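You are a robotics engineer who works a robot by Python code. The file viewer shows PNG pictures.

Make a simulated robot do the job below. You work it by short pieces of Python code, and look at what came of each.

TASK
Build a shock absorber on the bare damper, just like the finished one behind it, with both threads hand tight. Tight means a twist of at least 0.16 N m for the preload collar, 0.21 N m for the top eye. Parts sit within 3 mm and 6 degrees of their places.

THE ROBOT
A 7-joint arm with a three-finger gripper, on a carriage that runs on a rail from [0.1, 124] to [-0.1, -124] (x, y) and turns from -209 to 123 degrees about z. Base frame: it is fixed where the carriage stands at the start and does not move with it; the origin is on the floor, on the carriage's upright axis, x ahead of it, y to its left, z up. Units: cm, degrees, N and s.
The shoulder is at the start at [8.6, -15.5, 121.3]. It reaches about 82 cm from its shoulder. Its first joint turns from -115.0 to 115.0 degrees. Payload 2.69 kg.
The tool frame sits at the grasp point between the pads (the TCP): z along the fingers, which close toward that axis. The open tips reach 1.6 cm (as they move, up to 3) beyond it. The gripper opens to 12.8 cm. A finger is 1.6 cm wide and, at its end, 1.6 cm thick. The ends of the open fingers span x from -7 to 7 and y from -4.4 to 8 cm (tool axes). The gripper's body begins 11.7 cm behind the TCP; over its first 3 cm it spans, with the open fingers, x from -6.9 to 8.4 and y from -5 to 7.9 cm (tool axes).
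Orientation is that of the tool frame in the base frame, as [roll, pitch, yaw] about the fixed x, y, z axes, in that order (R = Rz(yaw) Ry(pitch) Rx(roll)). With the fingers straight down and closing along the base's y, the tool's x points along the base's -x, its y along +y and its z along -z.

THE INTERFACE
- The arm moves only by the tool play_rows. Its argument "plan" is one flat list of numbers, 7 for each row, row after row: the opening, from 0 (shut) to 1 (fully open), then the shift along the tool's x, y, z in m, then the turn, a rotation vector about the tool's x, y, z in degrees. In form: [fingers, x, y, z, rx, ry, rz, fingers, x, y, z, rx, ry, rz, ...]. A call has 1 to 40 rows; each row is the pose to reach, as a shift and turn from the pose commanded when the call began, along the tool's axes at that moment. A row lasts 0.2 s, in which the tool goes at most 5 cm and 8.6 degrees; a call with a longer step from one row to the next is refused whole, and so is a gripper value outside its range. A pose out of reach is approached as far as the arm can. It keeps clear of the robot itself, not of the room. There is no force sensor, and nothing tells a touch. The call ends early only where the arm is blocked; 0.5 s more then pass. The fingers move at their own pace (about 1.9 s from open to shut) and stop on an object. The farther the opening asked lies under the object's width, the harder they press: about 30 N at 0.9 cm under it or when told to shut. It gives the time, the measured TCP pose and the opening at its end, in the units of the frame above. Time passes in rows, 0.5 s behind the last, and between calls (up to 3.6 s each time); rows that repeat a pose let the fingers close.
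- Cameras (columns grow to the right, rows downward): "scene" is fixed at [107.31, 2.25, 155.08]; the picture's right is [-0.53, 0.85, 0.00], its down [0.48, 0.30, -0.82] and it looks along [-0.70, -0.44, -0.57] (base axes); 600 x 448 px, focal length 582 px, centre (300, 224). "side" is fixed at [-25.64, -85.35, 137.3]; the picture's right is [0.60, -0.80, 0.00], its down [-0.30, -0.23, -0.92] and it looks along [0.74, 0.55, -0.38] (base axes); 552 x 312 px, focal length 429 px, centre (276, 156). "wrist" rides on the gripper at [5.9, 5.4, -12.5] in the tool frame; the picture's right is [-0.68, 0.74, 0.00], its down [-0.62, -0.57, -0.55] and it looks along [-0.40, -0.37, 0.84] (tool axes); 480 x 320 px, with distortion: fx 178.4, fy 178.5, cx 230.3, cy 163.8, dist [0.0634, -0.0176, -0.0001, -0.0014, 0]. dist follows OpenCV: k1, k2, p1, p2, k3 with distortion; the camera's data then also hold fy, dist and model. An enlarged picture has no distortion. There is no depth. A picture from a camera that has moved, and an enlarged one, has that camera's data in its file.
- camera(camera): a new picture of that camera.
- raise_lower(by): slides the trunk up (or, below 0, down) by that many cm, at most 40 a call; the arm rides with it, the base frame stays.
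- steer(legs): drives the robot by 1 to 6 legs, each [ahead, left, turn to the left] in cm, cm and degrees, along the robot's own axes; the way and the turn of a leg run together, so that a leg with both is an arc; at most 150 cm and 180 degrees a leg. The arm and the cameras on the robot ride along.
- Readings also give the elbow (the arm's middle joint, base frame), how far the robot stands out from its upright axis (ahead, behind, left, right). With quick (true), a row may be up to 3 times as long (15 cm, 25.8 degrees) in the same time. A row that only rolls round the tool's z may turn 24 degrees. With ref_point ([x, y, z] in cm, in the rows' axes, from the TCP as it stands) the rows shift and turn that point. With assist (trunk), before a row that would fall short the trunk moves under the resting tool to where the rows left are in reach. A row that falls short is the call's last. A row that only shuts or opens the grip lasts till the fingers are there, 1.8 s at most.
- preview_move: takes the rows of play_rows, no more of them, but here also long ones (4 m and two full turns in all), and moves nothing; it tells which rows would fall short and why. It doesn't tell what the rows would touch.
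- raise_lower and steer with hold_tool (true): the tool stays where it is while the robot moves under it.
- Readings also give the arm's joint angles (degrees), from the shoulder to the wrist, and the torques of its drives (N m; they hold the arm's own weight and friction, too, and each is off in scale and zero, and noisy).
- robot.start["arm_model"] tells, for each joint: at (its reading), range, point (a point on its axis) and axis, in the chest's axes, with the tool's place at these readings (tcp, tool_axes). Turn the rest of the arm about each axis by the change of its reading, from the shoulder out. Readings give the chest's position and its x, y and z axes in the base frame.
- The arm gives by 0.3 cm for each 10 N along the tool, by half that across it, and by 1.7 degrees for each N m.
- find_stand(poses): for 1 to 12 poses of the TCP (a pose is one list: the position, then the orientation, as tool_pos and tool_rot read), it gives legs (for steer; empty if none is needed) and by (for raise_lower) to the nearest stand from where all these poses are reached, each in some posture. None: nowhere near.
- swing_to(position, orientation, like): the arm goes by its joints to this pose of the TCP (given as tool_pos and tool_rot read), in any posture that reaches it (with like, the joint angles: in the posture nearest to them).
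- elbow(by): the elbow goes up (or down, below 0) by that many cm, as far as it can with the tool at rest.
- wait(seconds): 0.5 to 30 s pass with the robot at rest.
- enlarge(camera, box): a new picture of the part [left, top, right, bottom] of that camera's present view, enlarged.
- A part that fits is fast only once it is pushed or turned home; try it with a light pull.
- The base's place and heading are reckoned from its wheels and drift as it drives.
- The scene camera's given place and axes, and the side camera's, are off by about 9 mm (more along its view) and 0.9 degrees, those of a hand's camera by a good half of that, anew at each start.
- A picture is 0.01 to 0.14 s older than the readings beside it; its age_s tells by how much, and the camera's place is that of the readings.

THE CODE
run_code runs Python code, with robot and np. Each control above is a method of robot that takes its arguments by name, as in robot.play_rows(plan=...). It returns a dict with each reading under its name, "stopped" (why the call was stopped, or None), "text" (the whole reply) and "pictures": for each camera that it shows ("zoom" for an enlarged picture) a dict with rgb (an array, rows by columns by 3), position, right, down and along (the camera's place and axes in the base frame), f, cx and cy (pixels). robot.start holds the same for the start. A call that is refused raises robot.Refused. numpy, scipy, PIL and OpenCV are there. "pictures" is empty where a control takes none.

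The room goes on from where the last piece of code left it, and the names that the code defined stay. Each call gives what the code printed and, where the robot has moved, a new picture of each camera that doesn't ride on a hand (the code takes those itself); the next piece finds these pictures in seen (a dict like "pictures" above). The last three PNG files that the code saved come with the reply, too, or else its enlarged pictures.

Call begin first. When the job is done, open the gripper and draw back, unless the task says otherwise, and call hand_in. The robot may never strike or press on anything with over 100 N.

Request:
begin()

```text
The code runs in /workdir/runs/start0.
t: 0.0
tool_pos: [2.72, -42.7, 109.5]
tool_rot: [-179.9, -0.1, 180.0]
grip_width: 12.8
joint angles: [80.5, 21.7, 10.1, 123.5, -14.3, 54.1, -116.6]
joint torques: [-0.98, -1.0, -11.17, -5.3, -0.1, 0.0, 0.04]
elbow: [6.72, -23.77, 150.91]
trunk travel left (down, up): [-85.0, 14.0]
robot x, y, heading: [0.07, 0.04, 0.3]
stands out: [21.8, 21.8, 145.0, 145.0]
chest position: [0.03, -0.04, 123.35]
chest axes: [[1.0, 0.0, 0.0], [0.0, 1.0, 0.0], [0.0, 0.0, 1.0]]
at 0 s; pictures: scene, side
```

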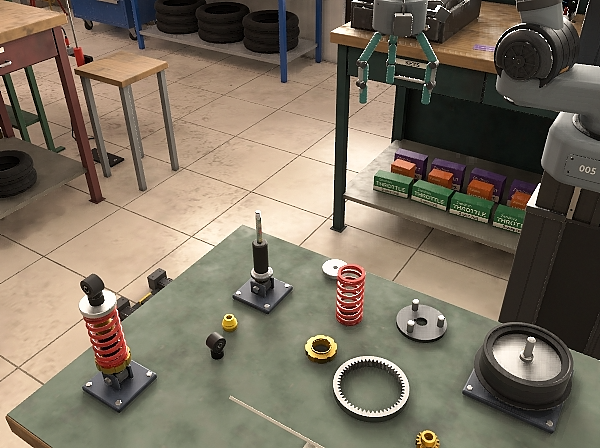

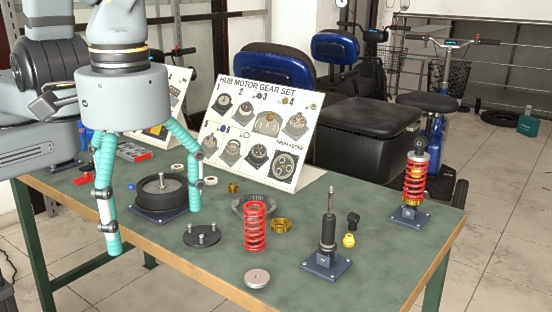

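```python
from PIL import Image
print({k:v for k,v in robot.start.items() if k!='pictures'})
def save(p,name): Image.fromarray(np.asarray(p['rgb']).astype(np.uint8)).save(name)
r=robot.enlarge(camera='scene',box=[50,260,180,420]); z1=r['pictures']['zoom']; save(z1,'a.png'); print(r['text']); print({k:v for k,v in z1.items() if k!='rgb'}, z1['rgb'].shape)
r=robot.enlarge(camera='scene',box=[190,200,380,380]); z2=r['pictures']['zoom']; save(z2,'b.png')
r=robot.enlarge(camera='side',box=[230,130,450,300]); z3=r['pictures']['zoom']; save(z3,'c.png')
```

```text
{'stopped': None, 'text': 't: 0.0\ntool_pos: [2.72, -42.7, 109.5]\ntool_rot: [-179.9, -0.1, 180.0]\ngrip_width: 12.8\njoint angles: [80.5, 21.7, 10.1, 123.5, -14.3, 54.1, -116.6]\njoint torques: [-0.98, -1.0, -11.17, -5.3, -0.1, 0.0, 0.04]\nelbow: [6.72, -23.77, 150.91]\ntrunk travel left (down, up): [-85.0, 14.0]\nrobot x, y, heading: [0.07, 0.04, 0.3]\nstands out: [21.8, 21.8, 145.0, 145.0]\nchest position: [0.03, -0.04, 123.35]\nchest axes: [[1.0, 0.0, 0.0], [0.0, 1.0, 0.0], [0.0, 0.0, 1.0]]', 't': 0.0, 'tool_pos': [2.72, -42.7, 109.5], 'tool_rot': [-179.9, -0.1, 180.0], 'grip_width': 12.8, 'joint angles': [80.5, 21.7, 10.1, 123.5, -14.3, 54.1, -116.6], 'joint torques': [-0.98, -1.0, -11.17, -5.3, -0.1, 0.0, 0.04], 'elbow': [6.72, -23.77, 150.91], 'trunk travel left (down, up)': [-85.0, 14.0], 'robot x, y, heading': [0.07, 0.04, 0.3], 'stands out': [21.8, 21.8, 145.0, 145.0], 'chest position': [0.03, -0.04, 123.35], 'chest axes': [[1.0, 0.0, 0.0], [0.0, 1.0, 0.0], [0.0, 0.0, 1.0]], 'arm_model': {'at': [80.52, 21.74, 10.15, 123.51, -14.32, 54.06, -116.57], 'range': [[-112.0, 112.0], [-135.0, 135.0], [-18.0, 155.0], [2.0, 147.0], [-164.0, 164.0], [-164.0, 164.0], [-172.0, 172.0]], 'point': [[6.0, 0.0, -10.0], [8.59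, -15.49, -2.0], [8.59, -15.49, 0.0], [6.78, -23.81, 27.65], [5.12, -31.45, 25.04], [2.68, -42.66, 14.1], [2.68, -42.66, 7.1]], 'axis': [[0.0, 0.0, -1.0], [0.0, 0.0, -1.0], [0.9772, -0.2123, 0.0], [0.9772, -0.2123, 0.0], [-0.1536, -0.707, -0.6903], [0.7745, -0.3873, -0.5002], [0.0, 0.0, -1.0]], 'slides': [False, False, False, False, False, False, False], 'tcp': [2.68, -42.66, -13.9], 'tool_axes': [[-1.0, 0.0001, 0.0], [0.0001, 1.0, 0.0], [0.0, 0.0, -1.0]]}}
2.80 times; it has an f, cx and cy of its own
{'position': array([107.31,   2.25, 155.08]), 'right': array([-0.5306,  0.8476,  0.    ]), 'down': array([ 0.4833,  0.3025, -0.8215]), 'along': array([-0.6963, -0.4359, -0.5702]), 'f': 1629.7, 'cx': 818.0, 'cy': -100.8, 'age_s': 0.071} (448, 600, 3)
at 0 s; pictures: a.png, b.png, c.png
```

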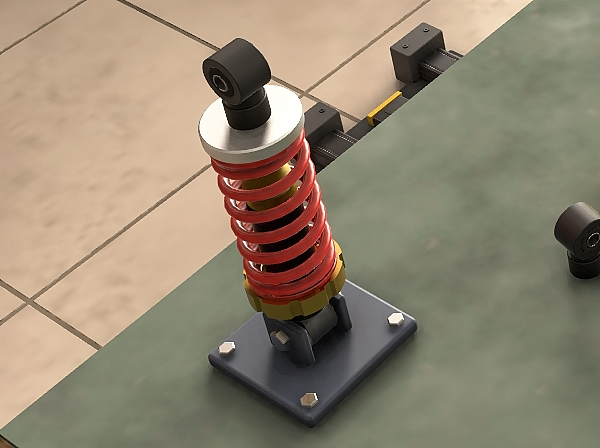

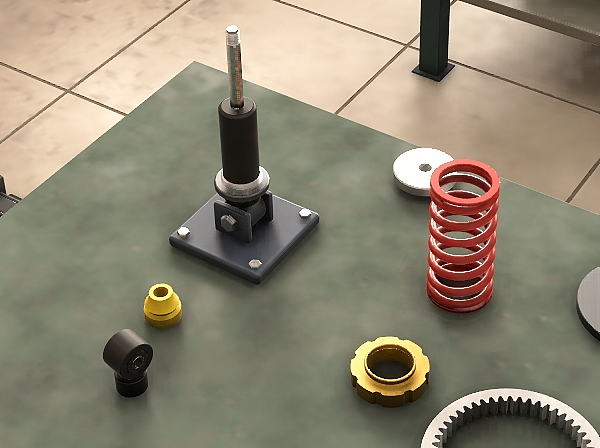

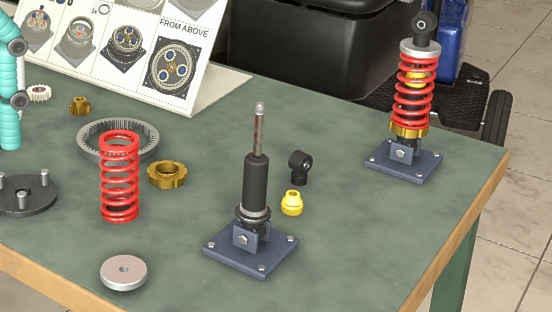

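```python
r=robot.enlarge(camera='side',box=[380,130,460,230]); z4=r['pictures']['zoom']; save(z4,'a.png');print(r['text'])
r=robot.enlarge(camera='side',box=[290,180,370,285]); z5=r['pictures']['zoom']; save(z5,'b.png')
r=robot.enlarge(camera='scene',box=[220,205,310,320]); z6=r['pictures']['zoom']; save(z6,'c.png')
```

```text
3.12 times; it has an f, cx and cy of its own
at 0 s; pictures: a.png, b.png, c.png
```

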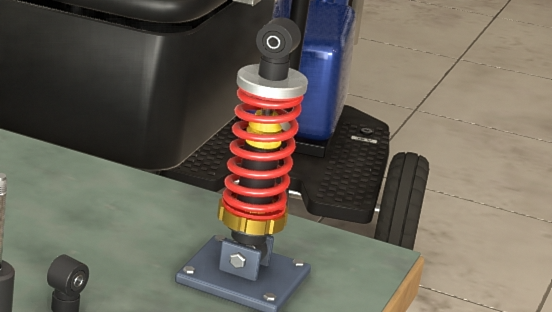

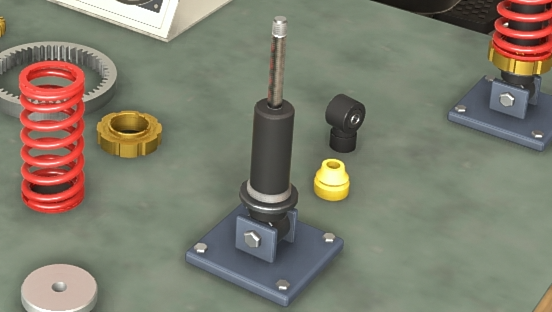

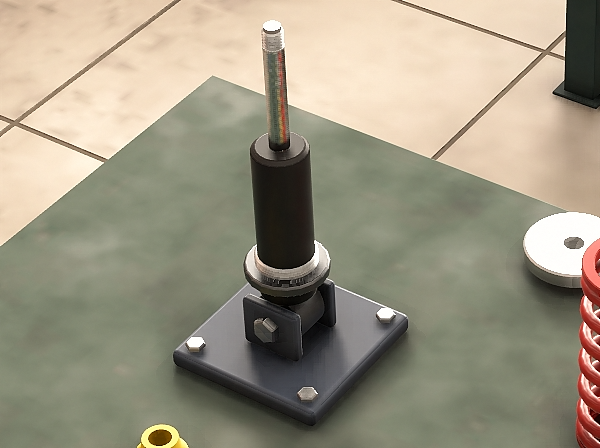

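```python
import cv2
from scipy.spatial.transform import Rotation as Rot
def ray(p,u,v):
    if 'dist' in p and p['dist'] is not None:
        K=np.array([[p['f'],0,p['cx']],[0,p.get('fy',p['f']),p['cy']],[0,0,1]])
        x,y=cv2.undistortPoints(np.array([[[u,v]]],float),K,np.array(p['dist'],float))[0,0]
    else:
        x=(u-p['cx'])/p['f']; y=(v-p['cy'])/p['f']
    d=np.array(p['along'])+x*np.array(p['right'])+y*np.array(p['down'])
    return np.array(p['position'],float), d/np.linalg.norm(d)
def proj(p,P):
    d=np.array(P,float)-p['position']
    z=d@p['along']; return np.stack([p['cx']+p['f']*(d@p['right'])/z, p['cy']+p['f']*(d@p['down'])/z],-1)
def tri(*obs):
    A=np.zeros((3,3));b=np.zeros(3);rs=[]
    for p,u,v in obs:
        o,d=ray(p,u,v);M=np.eye(3)-np.outer(d,d);A+=M;b+=M@o;rs.append((o,M))
    X=np.linalg.solve(A,b)
    return X,[round(float(np.linalg.norm(M@(X-o))),2) for o,M in rs]
def onz(p,u,v,z):
    o,d=ray(p,u,v); return o+d*(z-o[2])/d[2]
np.set_printoptions(precision=2,suppress=True)
print('rod top',tri((z6,272,26),(z5,280,19)))
print('body top',tri((z6,279,148),(z5,274,106)))
print('bolt a',tri((z6,195,343),(z5,329,237)))
print('bolt b',tri((z6,307,393),(z5,283,284)))
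print('bolt b',tri((z6,195,343),(z5,283,284)))
print('bolt c',tri((z6,385,314),(z5,201,247)))
print('retainer',tri((z2,425,167),(z5,59,287)))
print('spring top',tri((z2,465,181),(z5,52,74)))
print('collar',tri((z2,390,359),(z5,129,122)))
print('bump',tri((z2,161,291),(z5,333,164)))
print('eye',tri((z2,128,352),(z5,345,111)))
print('fin eye',tri((z1,237,72),(z4,277,38)))
r=robot.enlarge(camera='side',box=[390,135,445,185]); z7=r['pictures']['zoom']; save(z7,'a.png');print(r['text'])
r=robot.enlarge(camera='side',box=[390,175,445,230]); z8=r['pictures']['zoom']; save(z8,'b.png')
r=robot.enlarge(camera='scene',box=[65,268,145,345]); z9=r['pictures']['zoom']; save(z9,'c.png')
```

```text
rod top (array([ 40.73, -48.54,  99.84]), [0.48, 0.48])
body top (array([ 40.8 , -48.42,  93.22]), [0.47, 0.47])
bolt a (array([ 43.88, -51.74,  82.17]), [0.48, 0.48])
bolt b (array([ 41.08, -48.57,  78.35]), [1.54, 1.54])
bolt b (array([ 41.16, -51.72,  79.92]), [1.32, 1.32])
bolt c (array([ 37.39, -45.05,  82.25]), [0.49, 0.49])
retainer (array([ 27.88, -39.85,  82.39]), [0.51, 0.51])
spring top (array([ 37.75, -31.46,  91.53]), [0.43, 0.43])
collar (array([ 47.38, -31.54,  82.77]), [0.39, 0.39])
bump (array([ 50.8 , -48.34,  83.39]), [0.45, 0.45])
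eye (array([ 57.19, -46.04,  84.21]), [0.41, 0.41])
fin eye (array([ 70.28, -55.58, 101.66]), [0.35, 0.35])
6.24 times; it has an f, cx and cy of its own
at 0 s; pictures: a.png, b.png, c.png
```

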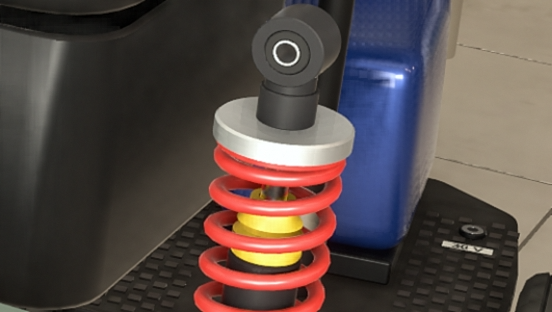

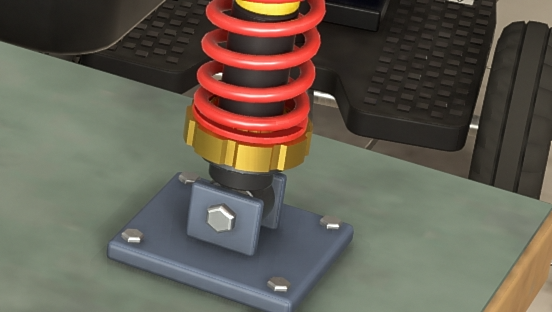

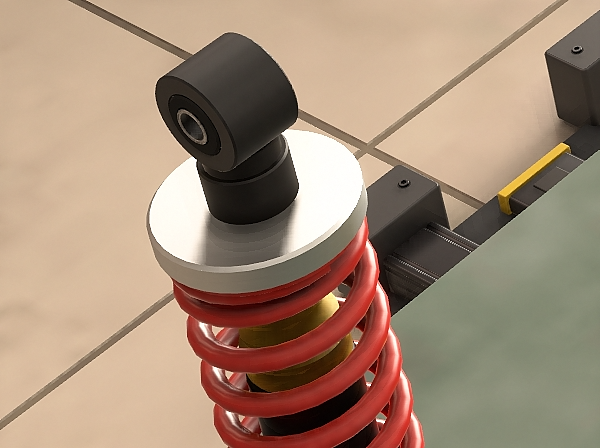

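```python
r=robot.camera(camera='wrist'); w=r['pictures']['wrist']; print({k:v for k,v in w.items() if k!='rgb'}); 
Image.fromarray(w['rgb']).resize((960,640),Image.LANCZOS).save('a.png')
r=robot.enlarge(camera='scene',box=[330,0,470,115]); save(r['pictures']['zoom'],'b.png')
r=robot.enlarge(camera='side',box=[40,90,260,270]); save(r['pictures']['zoom'],'c.png')
poses=[[28,-40,83,180,0,180],[37.8,-31.5,90,180,0,180],[47.4,-31.5,83,180,0,180],[51,-48,83,180,0,180],[57,-46,84,180,0,180],[40.7,-48.5,115,180,0,180],[40.7,-48.5,86,180,0,180]]
print(robot.find_stand(poses=poses))
```

```text
{'position': array([ -3.39, -37.24, 121.96]), 'right': array([0.68, 0.74, 0.  ]), 'down': array([ 0.62, -0.57,  0.55]), 'along': array([ 0.4 , -0.37, -0.84]), 'f': 178.4, 'cx': 230.3, 'cy': 163.8, 'fy': 178.5, 'dist': array([ 0.06, -0.02, -0.  , -0.  ,  0.  ]), 'model': 'radial', 'age_s': 0.046}
{'stopped': None, 'text': 'legs: [[-0.01, -22.55, 0.0], [0.0, 0.0, 15.0]]\nby: 0.0', 'legs': [[-0.01, -22.55, 0.0], [0.0, 0.0, 15.0]], 'by': 0.0, 'pictures': {}}
at 0 s; pictures: scene, side, a.png, b.png, c.png
```

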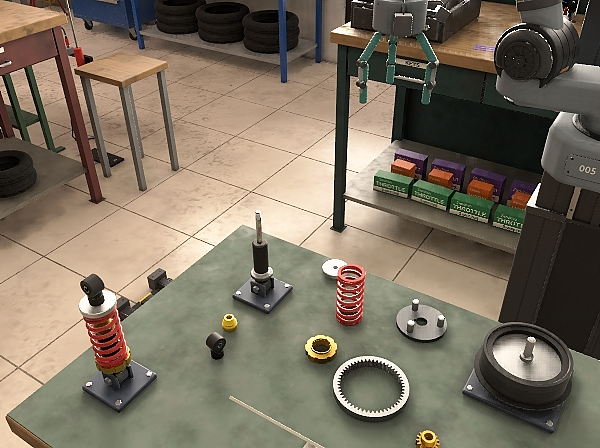

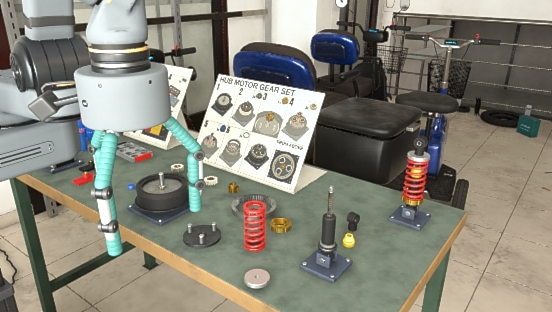

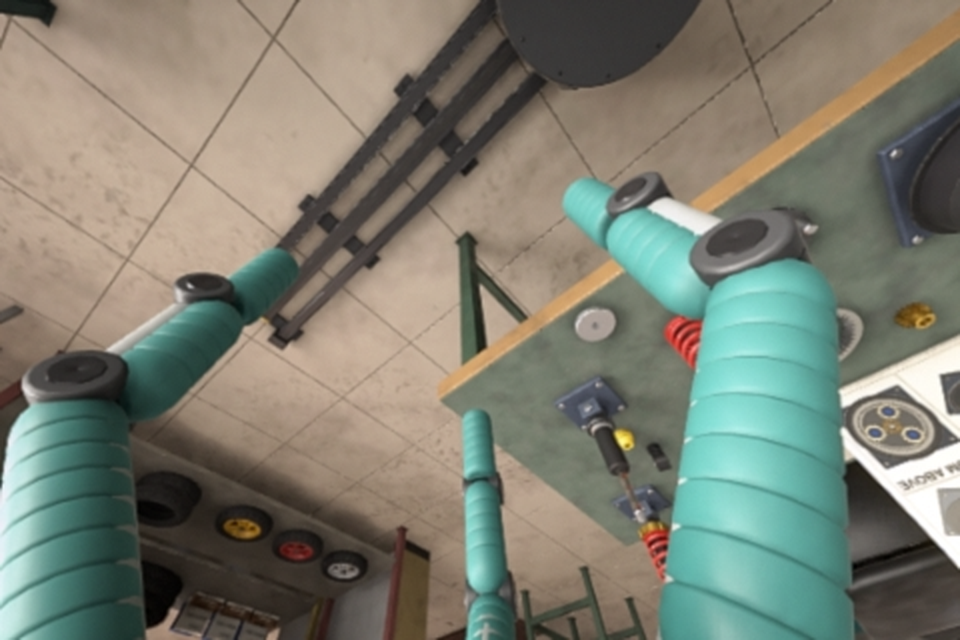

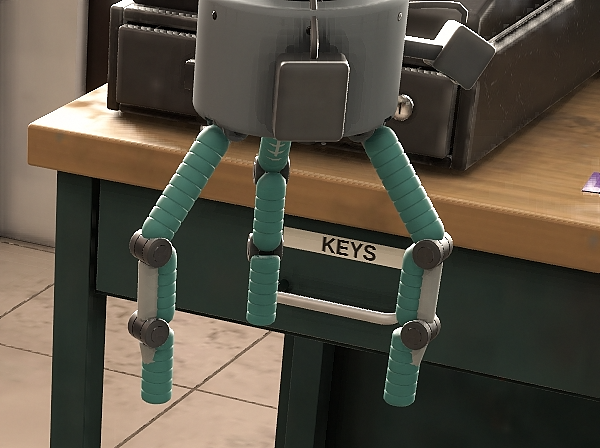

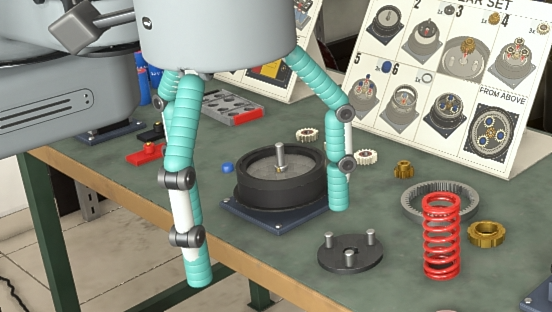

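```python
r=robot.steer(legs=[[0,-28,0]]); print(r['text'])
print(robot.find_stand(poses=poses)['text'])
def Rof(rpy): return Rot.from_euler('xyz',rpy,degrees=True).as_matrix()
def rpyof(R): return Rot.from_matrix(R).as_euler('xyz',degrees=True)
class S: pass
st=S()
def sync(r):
    st.p=np.array(r['tool_pos'],float); st.R=Rof(r['tool_rot']); st.last=r
sync(r); st.g=1.0
def down(yaw): return Rof([180,0,yaw])
def rows_to(p0,R0,wps,g0=None):
    # wps list of (p,R,g)
    out=[]
    for p,R,g in wps:
        out+= [float(g)]+list(R0.T@(np.array(p)-p0)/100)+list(Rot.from_matrix(R0.T@R).as_rotvec(degrees=True))
    return [float(x) for x in out]
def prev(wps):
    return robot.preview_move(plan=rows_to(st.p,st.R,wps))['text']
print(prev([(np.array([20,-60,118]),down(180),1),(np.array([40.7,-48.5,115]),down(180),1)]))
```

```text
t: 2.3
tool_pos: [2.73, -71.06, 109.35]
tool_rot: [-179.9, -0.1, 180.0]
grip_width: 12.8
joint angles: [80.5, 21.7, 10.1, 123.5, -14.3, 54.0, -116.6]
joint torques: [-1.04, -0.92, -10.91, -5.54, -0.19, 0.06, 0.04]
elbow: [6.72, -52.38, 151.07]
trunk travel left (down, up): [-85.0, 14.0]
robot x, y, heading: [0.01, -28.39, 0.1]
stands out: [21.9, 21.9, 173.3, 116.7]
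chest position: [-0.03, -28.41, 123.41]
chest axes: [[1.0, 0.0, 0.0], [0.0, 1.0, 0.0005], [0.0, -0.0005, 1.0]]
legs: [[0.0, 0.0, 15.0]]
by: 0.0
every row is in reach
at 2 s; pictures: scene, side
```

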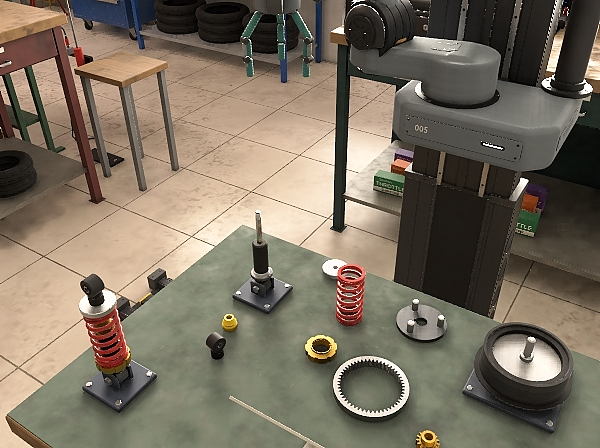

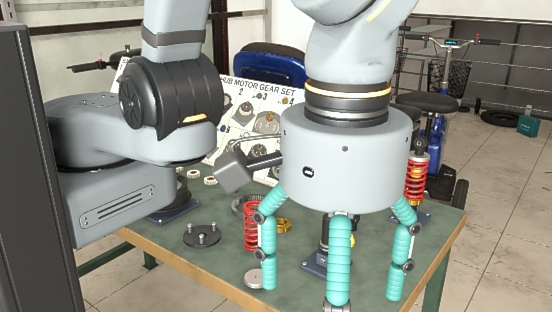

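```python
for P in poses:
    print(P, robot.find_stand(poses=[P])['text'].replace('\n',' '), '|', prev([(np.array([20,-60,112]),down(180),1),(np.array([P[0],P[1],112]),down(180),1),(np.array(P[:3]),down(180),1)]))
```

```text
[28, -40, 83, 180, 0, 180] legs: [] by: 0.0 | every row is in reach
[37.8, -31.5, 90, 180, 0, 180] legs: [] by: 0.0 | every row is in reach
[47.4, -31.5, 83, 180, 0, 180] legs: [] by: 0.0 | every row is in reach
[51, -48, 83, 180, 0, 180] legs: [] by: 0.0 | every row is in reach
[57, -46, 84, 180, 0, 180] legs: [[0.0, 0.0, 30.0]] by: 0.0 | every row is in reach
[40.7, -48.5, 115, 180, 0, 180] legs: [] by: 0.0 | every row is in reach
[40.7, -48.5, 86, 180, 0, 180] legs: [] by: 0.0 | every row is in reach
at 2 s; pictures: scene, side
```

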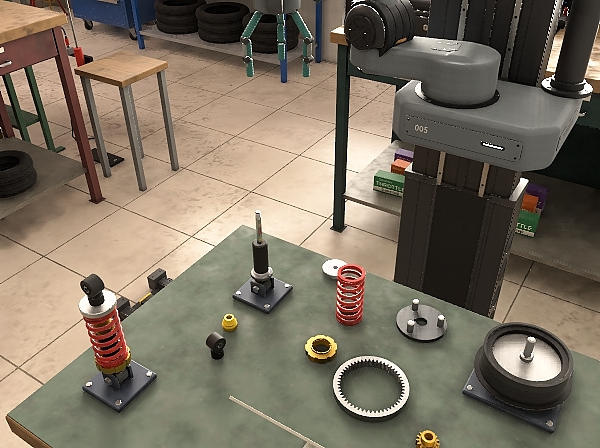

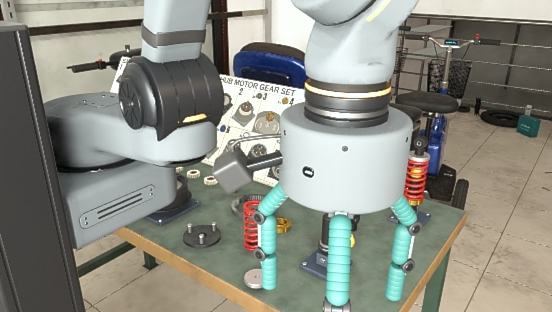

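```python
def play(wps,verbose=True,**kw):
    r=None
    for i in range(0,len(wps),40):
        ch=wps[i:i+40]
        r=robot.play_rows(plan=rows_to(st.p,st.R,ch),**kw)
        st.last=r
        if r['stopped']:
            print('STOPPED',r['stopped'],r['text']); sync(r); st.g=ch[-1][2]; raise RuntimeError('stopped')
        st.p=np.array(ch[-1][0],float); st.R=np.array(ch[-1][1]); st.g=ch[-1][2]
    if verbose: show(r)
    return r
def show(r): print('t',r['t'],'pos',r['tool_pos'],'rot',r['tool_rot'],'w',r['grip_width'],'err',np.array(r['tool_pos'])-st.p,'q',r['joint angles'],'tq',r['joint torques'])
def seg(p0,R0,p1,R1,g,step=3.0,ang=7.0,ease=True):
    p0=np.array(p0,float);p1=np.array(p1,float)
    rv=Rot.from_matrix(R0.T@R1).as_rotvec()
    n=max(1,int(np.ceil(max(np.linalg.norm(p1-p0)/step,np.degrees(np.linalg.norm(rv))/ang))))
    ts=list(np.arange(1,n+1)/n)
    if ease and n>2:
        ts=[0.4/n]+ts[:-1]+[1-0.4/n,1.0]
    return [(p0+(p1-p0)*t,R0@Rot.from_rotvec(rv*t).as_matrix(),g) for t in ts]
def go(p=None,R=None,g=None,step=3.0,ang=7.0,free=False,hold=0,verbose=True):
    p=st.p if p is None else np.array(p,float); R=st.R if R is None else R; g=st.g if g is None else g
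    wps=seg(st.p,st.R,p,R,g,step,ang); wps+= [wps[-1]]*hold
    r=play(wps,verbose)
    if free: sync(r)
    return r
def grip(g,hold=1):
    return play([(st.p,st.R,g)]*hold)
def wrist(name=None,scale=2):
    w=robot.camera(camera='wrist')['pictures']['wrist']
    if name: Image.fromarray(w['rgb']).resize((480*scale,320*scale),Image.LANCZOS).save(name)
    return w
def zoom(cam,box,name=None):
    z=robot.enlarge(camera=cam,box=[int(round(b)) for b in box])['pictures']['zoom']
    if name: save(z,name)
    return z
go([20,-60,113],down(180))
go([38,-47,112],down(180),hold=2)
w1=wrist('a.png')
```

```text
t 4.6 pos [20.04, -59.97, 113.22] rot [-179.8, -0.2, 180.0] w 12.8 err [0.04 0.03 0.22] q [55.1, 19.9, -9.9, 136.6, -17.0, 62.4, -91.8] tq [-0.63, -1.24, -5.18, -6.13, 0.0, 0.05, 0.0]
t 7.1 pos [37.96, -46.8, 112.11] rot [-179.8, -0.2, 180.0] w 12.8 err [-0.04  0.2   0.11] q [20.8, 15.9, -4.2, 133.5, -16.0, 59.2, -52.5] tq [-0.57, -0.72, -7.44, -5.26, 0.01, -0.08, 0.01]
at 7 s; pictures: scene, side, a.png
```

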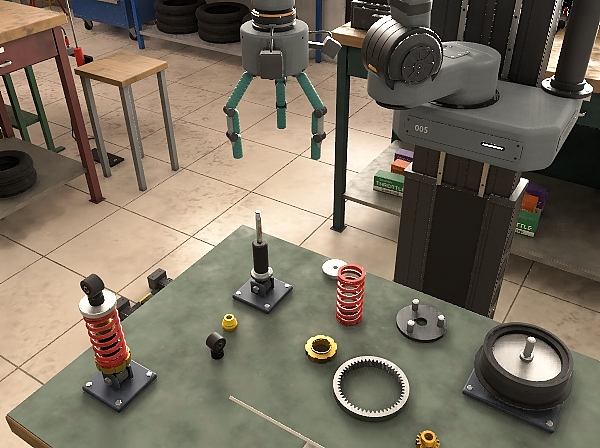

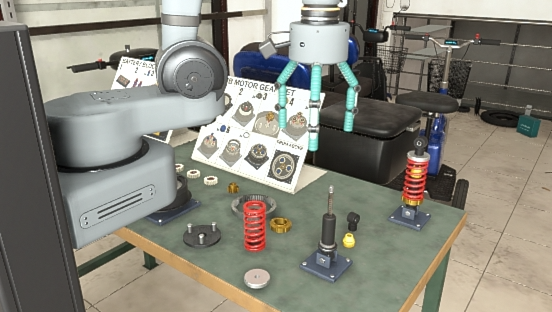

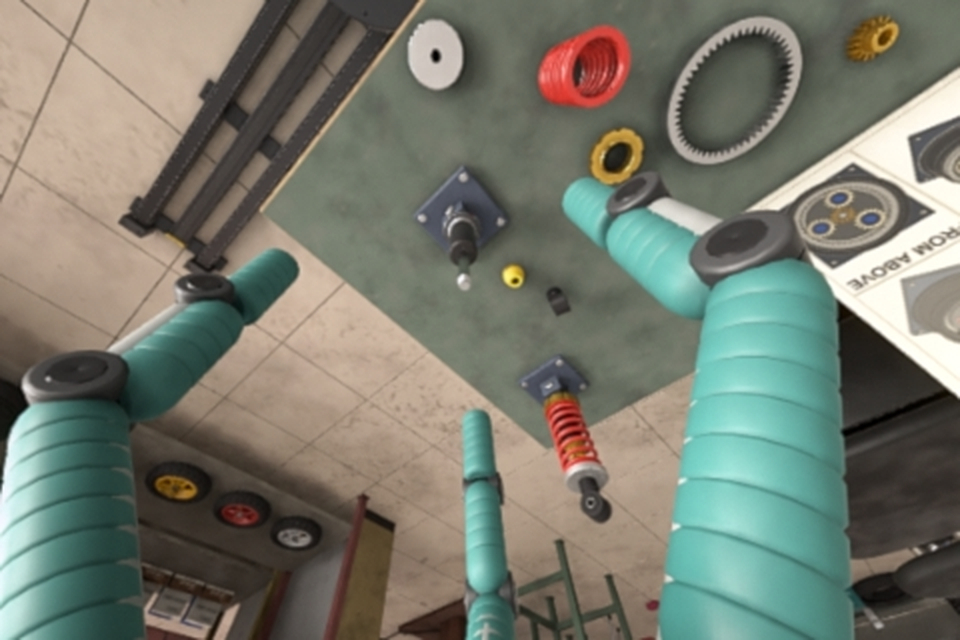

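```python
import time
def projw(p,P):
    d=np.atleast_2d(np.array(P,float))-p['position']
    X=np.stack([d@p['right'],d@p['down'],d@p['along']],-1)
    K=np.array([[p['f'],0,p['cx']],[0,p.get('fy',p['f']),p['cy']],[0,0,1]])
    return cv2.projectPoints(X,np.zeros(3),np.zeros(3),K,np.array(p.get('dist',np.zeros(5)),float))[0][:,0]
def wz(w,P,half=60,name=None):
    u,v=projw(w,P)[0]; hx=half; hy=half*2/3
    u=min(max(u,hx),480-hx); v=min(max(v,hy),320-hy)
    return zoom('wrist',[u-hx,v-hy,u+hx,v+hy],name)
def montage(ims,name,cols=2):
    h=max(i.shape[0] for i in ims); w_=max(i.shape[1] for i in ims); rows=(len(ims)+cols-1)//cols
    M=np.zeros((h*rows,w_*cols,3),np.uint8)
    for k,i in enumerate(ims): M[(k//cols)*h:(k//cols)*h+i.shape[0],(k%cols)*w_:(k%cols)*w_+i.shape[1]]=i
    Image.fromarray(M).save(name)
D0=np.array([40.7,-48.5,82])
views=[]
t0=time.time()
for (x,y,z,yaw) in [(39,-47,106,180),(42,-47,106,270),(39,-50,106,90),(42,-50,106,0)]:
    if yaw==90: go(R=down(180),ang=20,verbose=False) 
    go(R=down(yaw),ang=20,verbose=False)
    r=go([x,y,z],down(yaw),hold=2)
    w=wrist(); zz=wz(w,[40.7,-48.5,88],54)
    views.append(dict(r=r,w=w,z=zz))
print(time.time()-t0)
print({k:v for k,v in zz.items() if k!='rgb'})
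montage([v['z']['rgb'] for v in views],'a.png')
montage([v['w']['rgb'] for v in views],'b.png')
```

```text
t 9.0 pos [39.03, -46.89, 106.12] rot [-179.9, -0.1, 180.0] w 12.8 err [0.03 0.11 0.12] q [19.2, 17.2, 6.2, 139.5, -10.3, 39.8, -46.6] tq [-0.92, -0.77, -9.15, -3.99, -0.02, -0.06, -0.01]
t 11.6 pos [42.08, -46.93, 106.08] rot [-180.0, 0.0, -90.1] w 12.8 err [0.08 0.07 0.08] q [32.4, -8.4, 9.8, 134.4, -10.7, 41.4, -124.7] tq [-0.71, -0.93, -10.47, -4.2, -0.05, -0.04, 0.04]
t 16.1 pos [38.93, -49.92, 106.18] rot [179.9, -0.2, 90.0] w 12.8 err [-0.07  0.08  0.18] q [10.5, 36.6, 11.0, 132.5, -10.6, 42.4, 31.5] tq [-1.24, -0.99, -10.26, -5.04, -0.18, 0.05, 0.05]
t 18.5 pos [41.98, -49.99, 106.26] rot [-179.8, -0.2, 0.2] w 12.8 err [-0.02  0.01  0.26] q [-2.4, 50.4, 18.1, 121.1, -12.0, 47.7, 119.1] tq [-0.76, -0.44, -12.97, -4.98, 0.01, -0.09, -0.01]
12.705856561660767
{'position': array([ 47.74, -55.51, 118.71]), 'right': array([-0.67, -0.74, -0.01]), 'down': array([-0.62,  0.56,  0.55]), 'along': array([-0.4 ,  0.37, -0.84]), 'f': 798.2, 'cx': 245.3, 'cy': 379.8, 'age_s': 0.028}
at 19 s; pictures: scene, side, a.png, b.png
```

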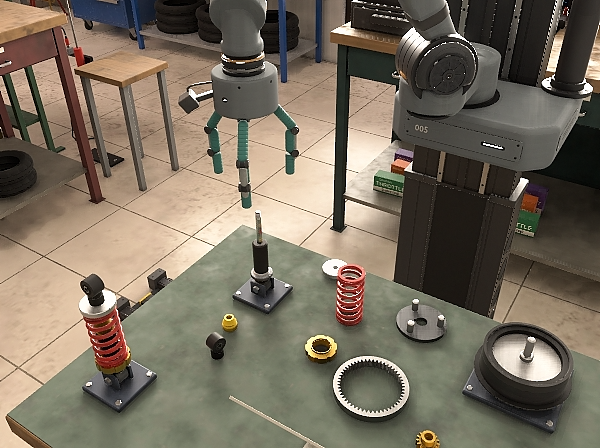

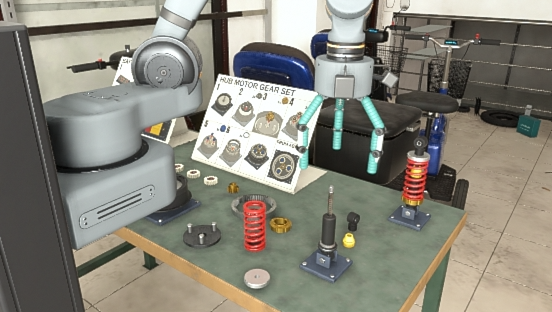

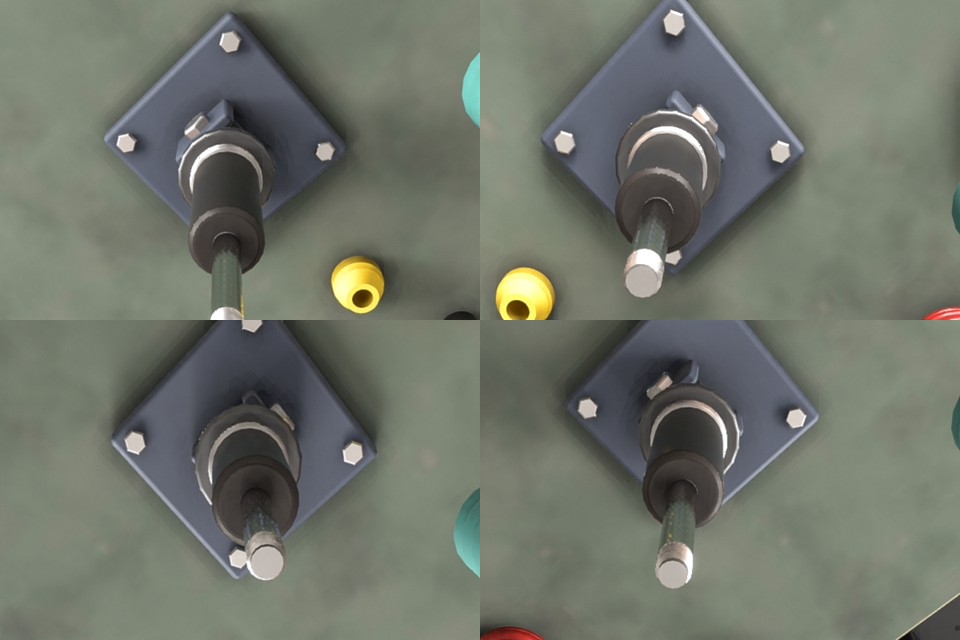

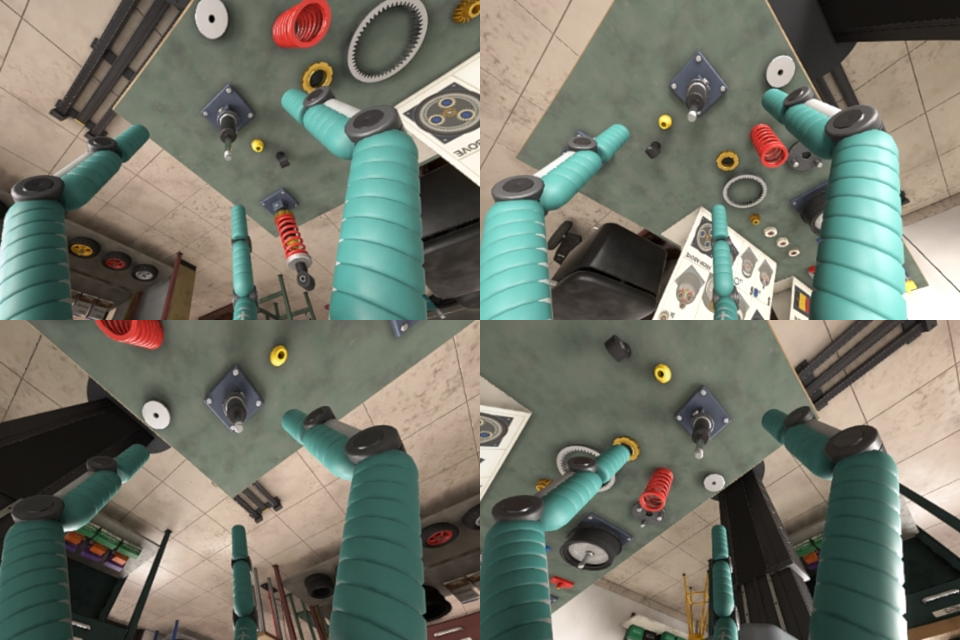

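```python
for (x,y,z,yaw) in [(48,-44,108,45),(34,-52,107,135),(36,-42,108,180),(46,-52,112,225),(34,-46,105,250),(45,-46,105,180)]:
    wps=seg(st.p,st.R,st.p,down(yaw),1,ang=20)
    play(wps,False)
    r=go([x,y,z],down(yaw),hold=2,verbose=True)
    w=wrist(); zz=wz(w,[40.7,-48.5,92],72)
    views.append(dict(r=r,w=w,z=zz))
montage([v['z']['rgb'] for v in views[4:]],'a.png')
```

```text
t 21.4 pos [48.11, -43.89, 108.25] rot [179.9, 0.0, 45.1] w 12.8 err [0.11 0.11 0.25] q [-4.8, 37.4, 17.4, 116.0, -14.4, 54.2, 88.0] tq [-0.7, -0.61, -13.64, -5.08, 0.03, -0.12, 0.01]
t 25.4 pos [33.93, -51.88, 107.26] rot [179.8, -0.3, 134.9] w 12.8 err [-0.07  0.12  0.26] q [24.6, 27.0, 3.2, 139.9, -10.9, 43.1, -17.8] tq [-1.28, -0.87, -7.98, -4.99, -0.17, 0.06, 0.06]
t 28.5 pos [35.88, -41.86, 108.31] rot [179.9, 0.1, -179.8] w 12.8 err [-0.12  0.14  0.31] q [9.7, 27.6, -5.4, 146.8, -11.5, 44.8, -49.1] tq [-0.68, -1.31, -5.52, -4.5, 0.05, -0.07, 0.04]
t 31.8 pos [45.91, -51.96, 112.2] rot [179.9, 0.1, -135.0] w 12.8 err [-0.09  0.04  0.2 ] q [17.5, 19.7, 13.4, 110.9, -17.7, 65.4, -100.2] tq [-1.05, -0.54, -12.24, -6.45, 0.03, -0.08, 0.05]
t 34.9 pos [34.04, -45.76, 105.15] rot [180.0, 0.0, -110.1] w 12.8 err [0.04 0.24 0.15] q [8.7, 42.0, 3.4, 147.2, -8.6, 34.2, -129.5] tq [-1.25, -1.08, -7.15, -4.25, -0.21, 0.06, 0.06]
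t 38.2 pos [44.92, -45.86, 105.26] rot [179.7, 0.0, -179.9] w 12.8 err [-0.08  0.14  0.26] q [-16.7, 59.6, 23.3, 115.2, -12.3, 48.5, -55.9] tq [-1.19, -1.05, -14.05, -5.29, 0.03, -0.08, 0.03]
at 38 s; pictures: scene, side, a.png
```

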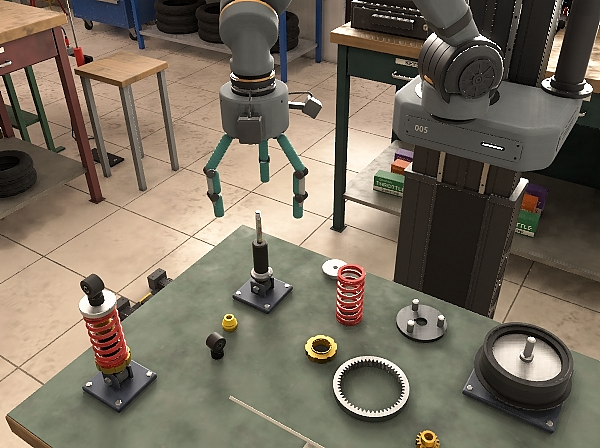

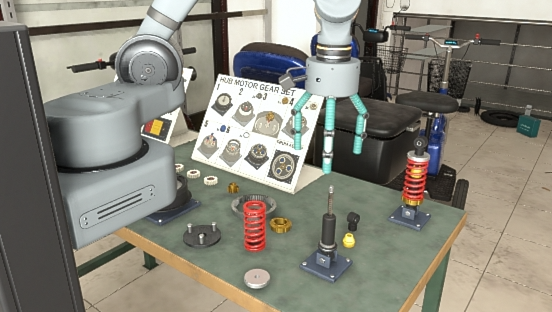

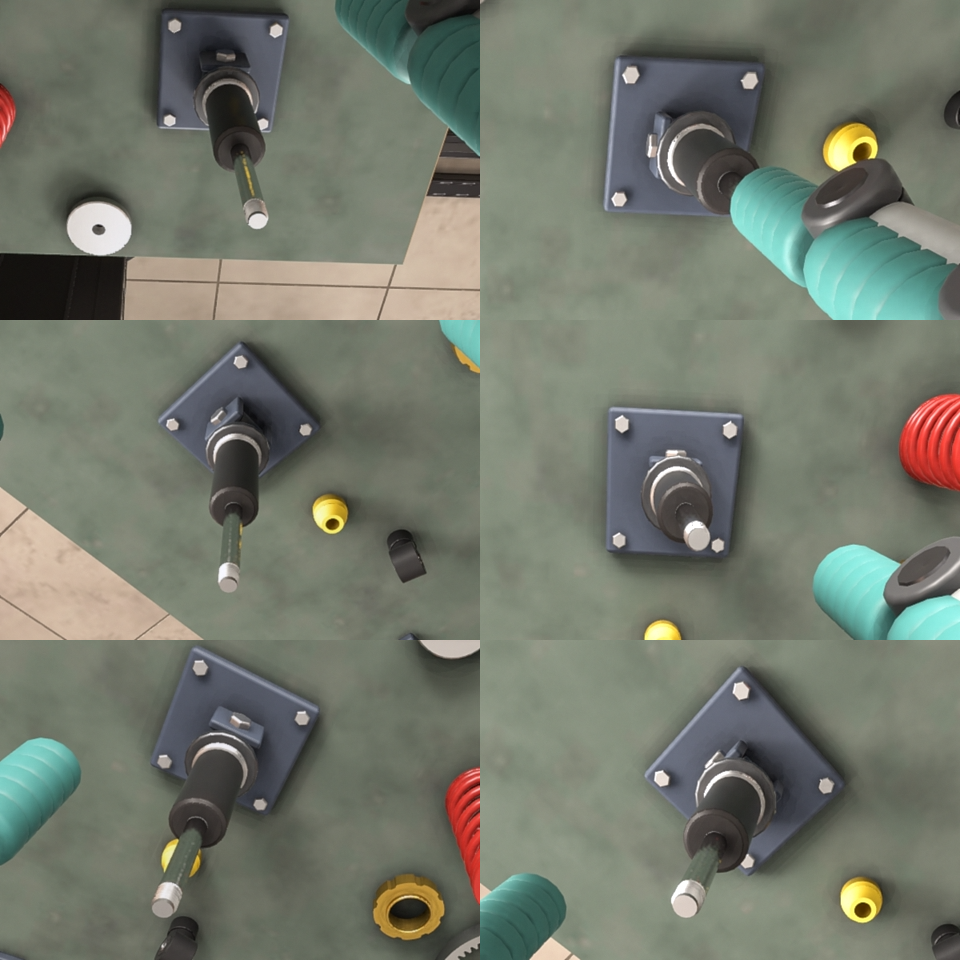

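```python
from scipy.optimize import least_squares
from scipy import ndimage as ndi
B={0:[(230,41),(126,143),(325,151)],1:[(194,22),(85,143),(300,152)],2:[(135,121),(352,132)],3:[(108,88),(316,98)],4:[(174,25),(276,31),(169,121),(264,124)],5:[(151,75),(269,80),(139,199)],6:[(240,42),(172,105),(306,110)],7:[(142,105),(250,110),(139,220),(238,225)],8:[(200,27),(302,78),(164,121),(260,164)],9:[(261,50),(181,138),(346,146)]}
T={1:(162,280),2:(265,242),3:(192,253),4:(257,220),6:(228,262),7:(217,217),8:(162,268),9:(205,265)}
BH={0:(362,298),1:(38,310),5:(383,152),6:(332,203),9:(383,269)}
def cent(img,u,v,rad=14,th=150):
    g=img.astype(float).min(2); m=g>th
    yy,xx=np.mgrid[:g.shape[0],:g.shape[1]]; m&=(xx-u)**2+(yy-v)**2<rad**2
    m=ndi.binary_fill_holes(m); l,n=ndi.label(m); k=l[int(v),int(u)]
    if k==0: return u,v
    return xx[l==k].mean(),yy[l==k].mean()
P0=np.array([[37.4,-45.1,82.2],[44,-45.1,82.2],[44,-51.8,82.2],[37.4,-51.8,82.2],[40.7,-48.5,99.8],[50.8,-48.3,83.4]])
obs=[]
for i,l in B.items():
    z=views[i]['z']
    for (u,v) in l:
        u,v=cent(z['rgb'],u,v); k=int(np.argmin(np.linalg.norm(proj(z,P0[:4])-[u,v],axis=1))); obs.append((i,k,u,v))
for i,(u,v) in T.items(): obs.append((i,4,u,v))
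for i,(u,v) in BH.items(): obs.append((i,5,u,v))
def corr(p,x):
    C=np.stack([p['right'],p['down'],p['along']],1); q=dict(p)
    C2=C@Rot.from_rotvec(np.radians(x[3:6])).as_matrix()
    q['position']=p['position']+C@x[:3]; q['right'],q['down'],q['along']=C2.T
    return q
NV=len(views)
def res(x):
    P=x[6:24].reshape(-1,3); e=x[24:].reshape(NV,6); out=[]
    cs=[corr(views[i]['z'],x[:6]+e[i]) for i in range(NV)]
    for i,k,u,v in obs: out+=list((proj(cs[i],P[k])-[u,v])/0.7)
    out+=list(x[:3]/0.5)+list(x[3:6]/0.5)+list((e/np.array([.04,.04,.04,.08,.08,.08])).ravel())
    return np.array(out)
s=least_squares(res,np.r_[np.zeros(6),P0.ravel(),np.zeros(6*NV)])
xw=s.x[:6]; PP=s.x[6:24].reshape(-1,3); print(xw); print(PP); print(s.x[24:].reshape(NV,6)); print(np.sqrt(np.mean(s.fun[:2*len(obs)]**2))*.7)
cov=np.linalg.inv(s.jac.T@s.jac); print(np.sqrt(np.diag(cov))[:24]); print(PP[:4].mean(0))
```

```text
[ 0.49 -0.1  -0.11  0.47  0.55  0.53]
[[ 38.58 -45.75  81.17]
 [ 45.28 -45.77  81.23]
 [ 45.22 -52.47  81.15]
 [ 38.53 -52.43  81.16]
 [ 41.93 -49.08  98.94]
 [ 52.22 -49.06  82.27]]
[[ 0.05  0.    0.   -0.    0.14  0.02]
 [-0.05 -0.01 -0.02  0.03 -0.05 -0.01]
 [ 0.01  0.01  0.01 -0.04  0.02  0.01]
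 [-0.    0.01  0.    0.   -0.02 -0.01]
 [ 0.   -0.02  0.    0.05  0.01  0.01]
 [-0.01 -0.    0.01 -0.01 -0.05 -0.  ]
 [-0.01  0.02 -0.02  0.02 -0.02 -0.01]
 [ 0.05  0.03  0.    0.01  0.06  0.03]
 [ 0.02 -0.03  0.03 -0.02  0.04 -0.  ]
 [-0.07 -0.02 -0.01 -0.01 -0.12 -0.01]]
0.315856056746281
[0.04 0.28 0.42 0.08 0.11 0.16 0.03 0.03 0.53 0.03 0.03 0.53 0.04 0.04
 0.53 0.03 0.03 0.53 0.02 0.02 0.5  0.08 0.05 0.54]
[ 41.9  -49.11  81.17]
at 38 s; pictures: none, as the robot has not moved
```

```python
def tilt(ax,deg,yaw): return Rot.from_rotvec(np.radians(deg)*np.array(ax,float)).as_matrix()@down(yaw)
tv=[([36,-48,108],tilt([0,-1,0],28,180)),([42,-42,108],tilt([-1,0,0],28,180)),([42,-56,108],tilt([1,0,0],25,180)),([48,-49,109],tilt([0,1,0],15,135))]
go([42,-48,109],down(180),verbose=False)
for p,R in tv:
    t=prev([(np.array(p),R,1)]); print(t)
    if 'every row' not in t: continue
    r=go(p,R,hold=2)
    w=wrist(); zz=wz(w,[41.9,-49.1,90],72)
    views.append(dict(r=r,w=w,z=zz))
    go([42,-48,109],down(180),verbose=False)
montage([v['z']['rgb'] for v in views[10:]],'a.png')
```

```text
every row is in reach
t 41.0 pos [35.92, -47.77, 108.12] rot [179.6, 28.0, 179.8] w 12.8 err [-0.08  0.23  0.12] q [-8.4, 95.1, 7.2, 142.1, 35.6, 45.9, -138.2] tq [-0.66, -1.47, -8.42, -4.6, 0.36, 0.38, 0.07]
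every row is in reach
t 44.6 pos [41.87, -41.9, 108.15] rot [-152.1, 0.0, 179.9] w 12.8 err [-0.13  0.1   0.15] q [-46.5, 71.9, 15.9, 128.4, -60.2, 38.6, 7.0] tq [-0.61, -1.32, -12.49, -5.23, -0.58, 0.06, -0.02]
every row is in reach
t 48.0 pos [41.98, -55.99, 108.11] rot [154.8, 0.3, 179.8] w 12.8 err [-0.02  0.01  0.11] q [13.0, 47.3, 37.5, 87.7, -14.7, 92.2, -93.0] tq [-1.22, -0.11, -18.17, -4.74, 0.42, 0.47, 0.09]
every row is in reach
t 51.9 pos [47.92, -48.97, 109.21] rot [-169.4, -10.4, 134.0] w 12.8 err [-0.08  0.03  0.21] q [-12.2, 47.5, 35.0, 84.8, -34.0, 86.1, -11.7] tq [-1.38, -0.42, -18.37, -5.36, -0.26, 0.06, 0.0]
at 54 s; pictures: scene, side, a.png
```

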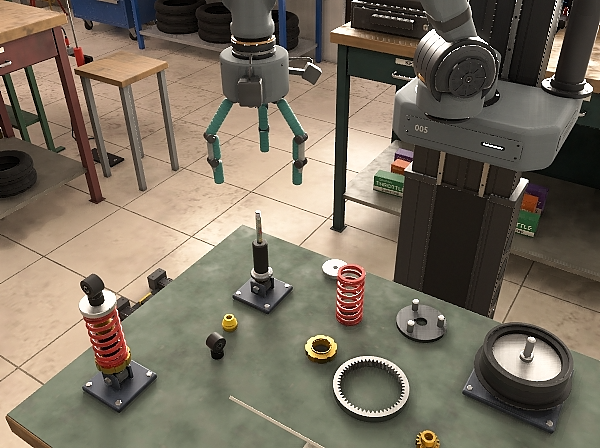

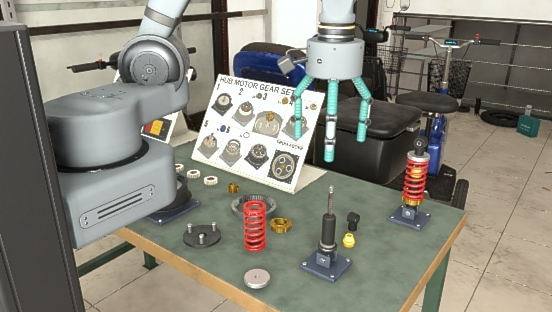

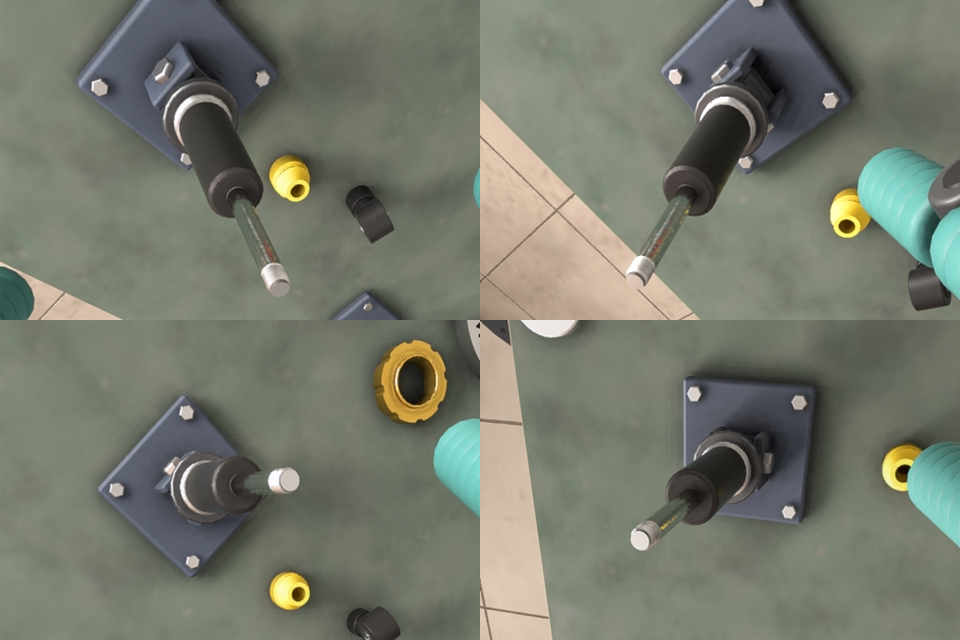

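```python
B2={10:[(99,87),(262,78)],11:[(194,76),(350,101)],12:[(186,92),(117,170),(192,242)],13:[(214,73),(319,82),(309,192)]}
T2={10:(280,289),11:(155,283),12:(288,161),13:(160,221)}
BH2={10:(297,191),11:(367,226),12:(298,274)}
for i,l in B2.items():
    z=corr(views[i]['z'],xw)
    for (u,v) in l:
        u,v=cent(z['rgb'],u,v); k=int(np.argmin(np.linalg.norm(proj(z,PP[:4])-[u,v],axis=1))); obs.append((i,k,u,v))
for i,(u,v) in T2.items(): obs.append((i,4,u,v))
for i,(u,v) in BH2.items(): obs.append((i,5,u,v))
NV=len(views)
s=least_squares(res,np.r_[xw,PP.ravel(),np.zeros(6*NV)])
xw=s.x[:6]; PP=s.x[6:24].reshape(-1,3); print(xw); print(PP); print(s.x[24:].reshape(NV,6)); print(np.sqrt(np.mean(s.fun[:2*len(obs)]**2))*.7)
cov=np.linalg.inv(s.jac.T@s.jac); print(np.sqrt(np.diag(cov))[:24]); print(PP[:4].mean(0))
def big(p,name,k=2): Image.fromarray(p['rgb']).resize((p['rgb'].shape[1]*k,p['rgb'].shape[0]*k),Image.BICUBIC).save(name)
sA=zoom('scene',[210,200,310,275]); sB=zoom('scene',[210,245,310,320])
dA=zoom('side',[282,180,374,232]); dB=zoom('side',[282,232,374,284])
montage([sA['rgb'],sB['rgb']],'a.png',2); montage([dA['rgb'],dB['rgb']],'b.png',1)
```

```text
[ 0.48  0.06 -0.39  0.51  0.58  0.47]
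[[ 38.57 -45.73  81.33]
 [ 45.3  -45.74  81.32]
 [ 45.25 -52.48  81.31]
 [ 38.53 -52.44  81.27]
 [ 41.94 -49.09  99.24]
 [ 52.3  -49.05  82.39]]
[[ 0.06 -0.   -0.    0.01  0.16  0.03]
 [-0.06  0.01 -0.02  0.01 -0.03  0.02]
 [ 0.02  0.03  0.01 -0.04  0.01  0.  ]
 [ 0.    0.02 -0.    0.01 -0.02 -0.01]
 [ 0.   -0.02 -0.01  0.07 -0.01 -0.01]
 [-0.02  0.    0.01 -0.02 -0.07 -0.  ]
 [-0.01  0.03 -0.03  0.05 -0.   -0.01]
 [ 0.05  0.05  0.01 -0.02  0.07  0.04]
 [ 0.02 -0.02  0.01 -0.    0.07  0.02]
 [-0.06  0.   -0.02  0.   -0.07  0.  ]
 [ 0.02 -0.02  0.01 -0.    0.06 -0.01]
 [-0.01 -0.06  0.03 -0.   -0.06  0.01]
 [-0.03 -0.01 -0.   -0.06 -0.05 -0.05]
 [ 0.   -0.03  0.01  0.   -0.04 -0.01]]
0.4160314848880451
[0.03 0.06 0.11 0.06 0.08 0.1  0.03 0.03 0.11 0.03 0.03 0.11 0.03 0.03
 0.12 0.03 0.03 0.11 0.02 0.02 0.08 0.06 0.04 0.12]
[ 41.91 -49.1   81.31]
at 54 s; pictures: a.png, b.png
```

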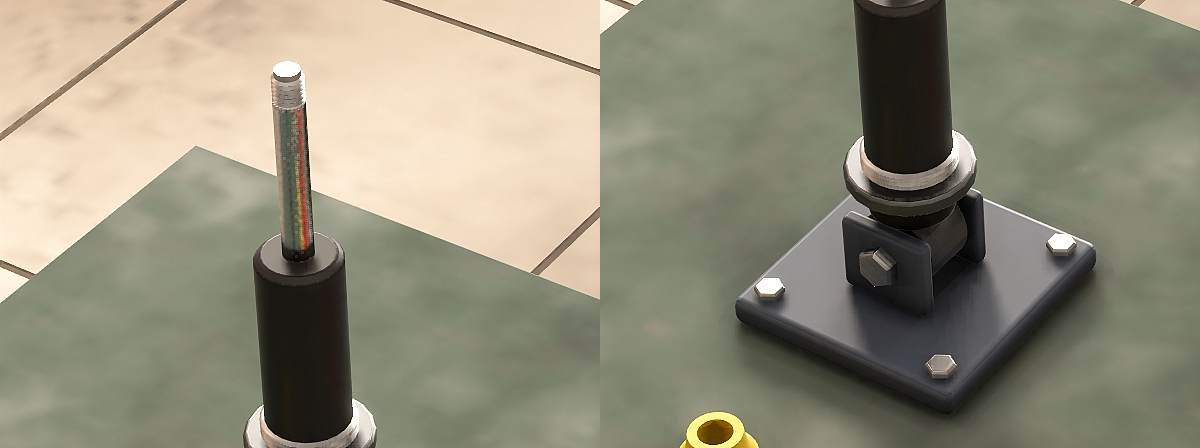

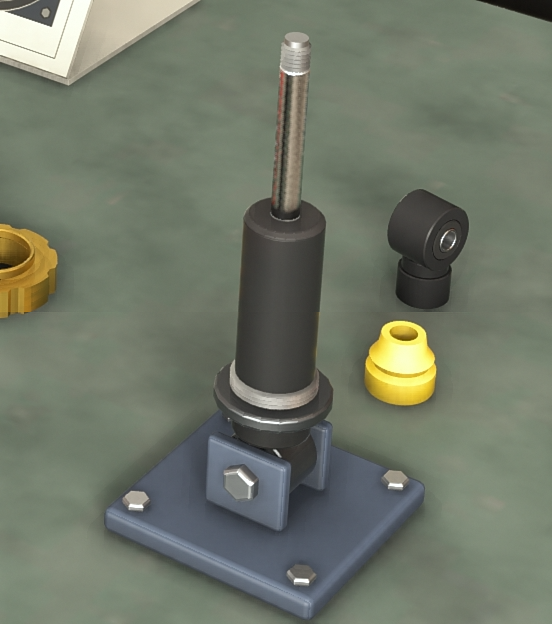

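```python
fA=zoom('scene',[55,268,155,343]); fB=zoom('scene',[68,340,168,415])
gA=zoom('side',[370,133,462,185]); gB=zoom('side',[370,180,462,232])
cA=zoom('scene',[295,252,395,327]); cB=zoom('scene',[280,300,380,375])
eA=zoom('side',[220,195,312,247]); eB=zoom('side',[220,243,312,295])
montage([fA['rgb'],fB['rgb'],cA['rgb'],cB['rgb']],'a.png',2); montage([gA['rgb'],eA['rgb'],gB['rgb'],eB['rgb']],'b.png',2)
```

```text
at 54 s; pictures: a.png, b.png
```

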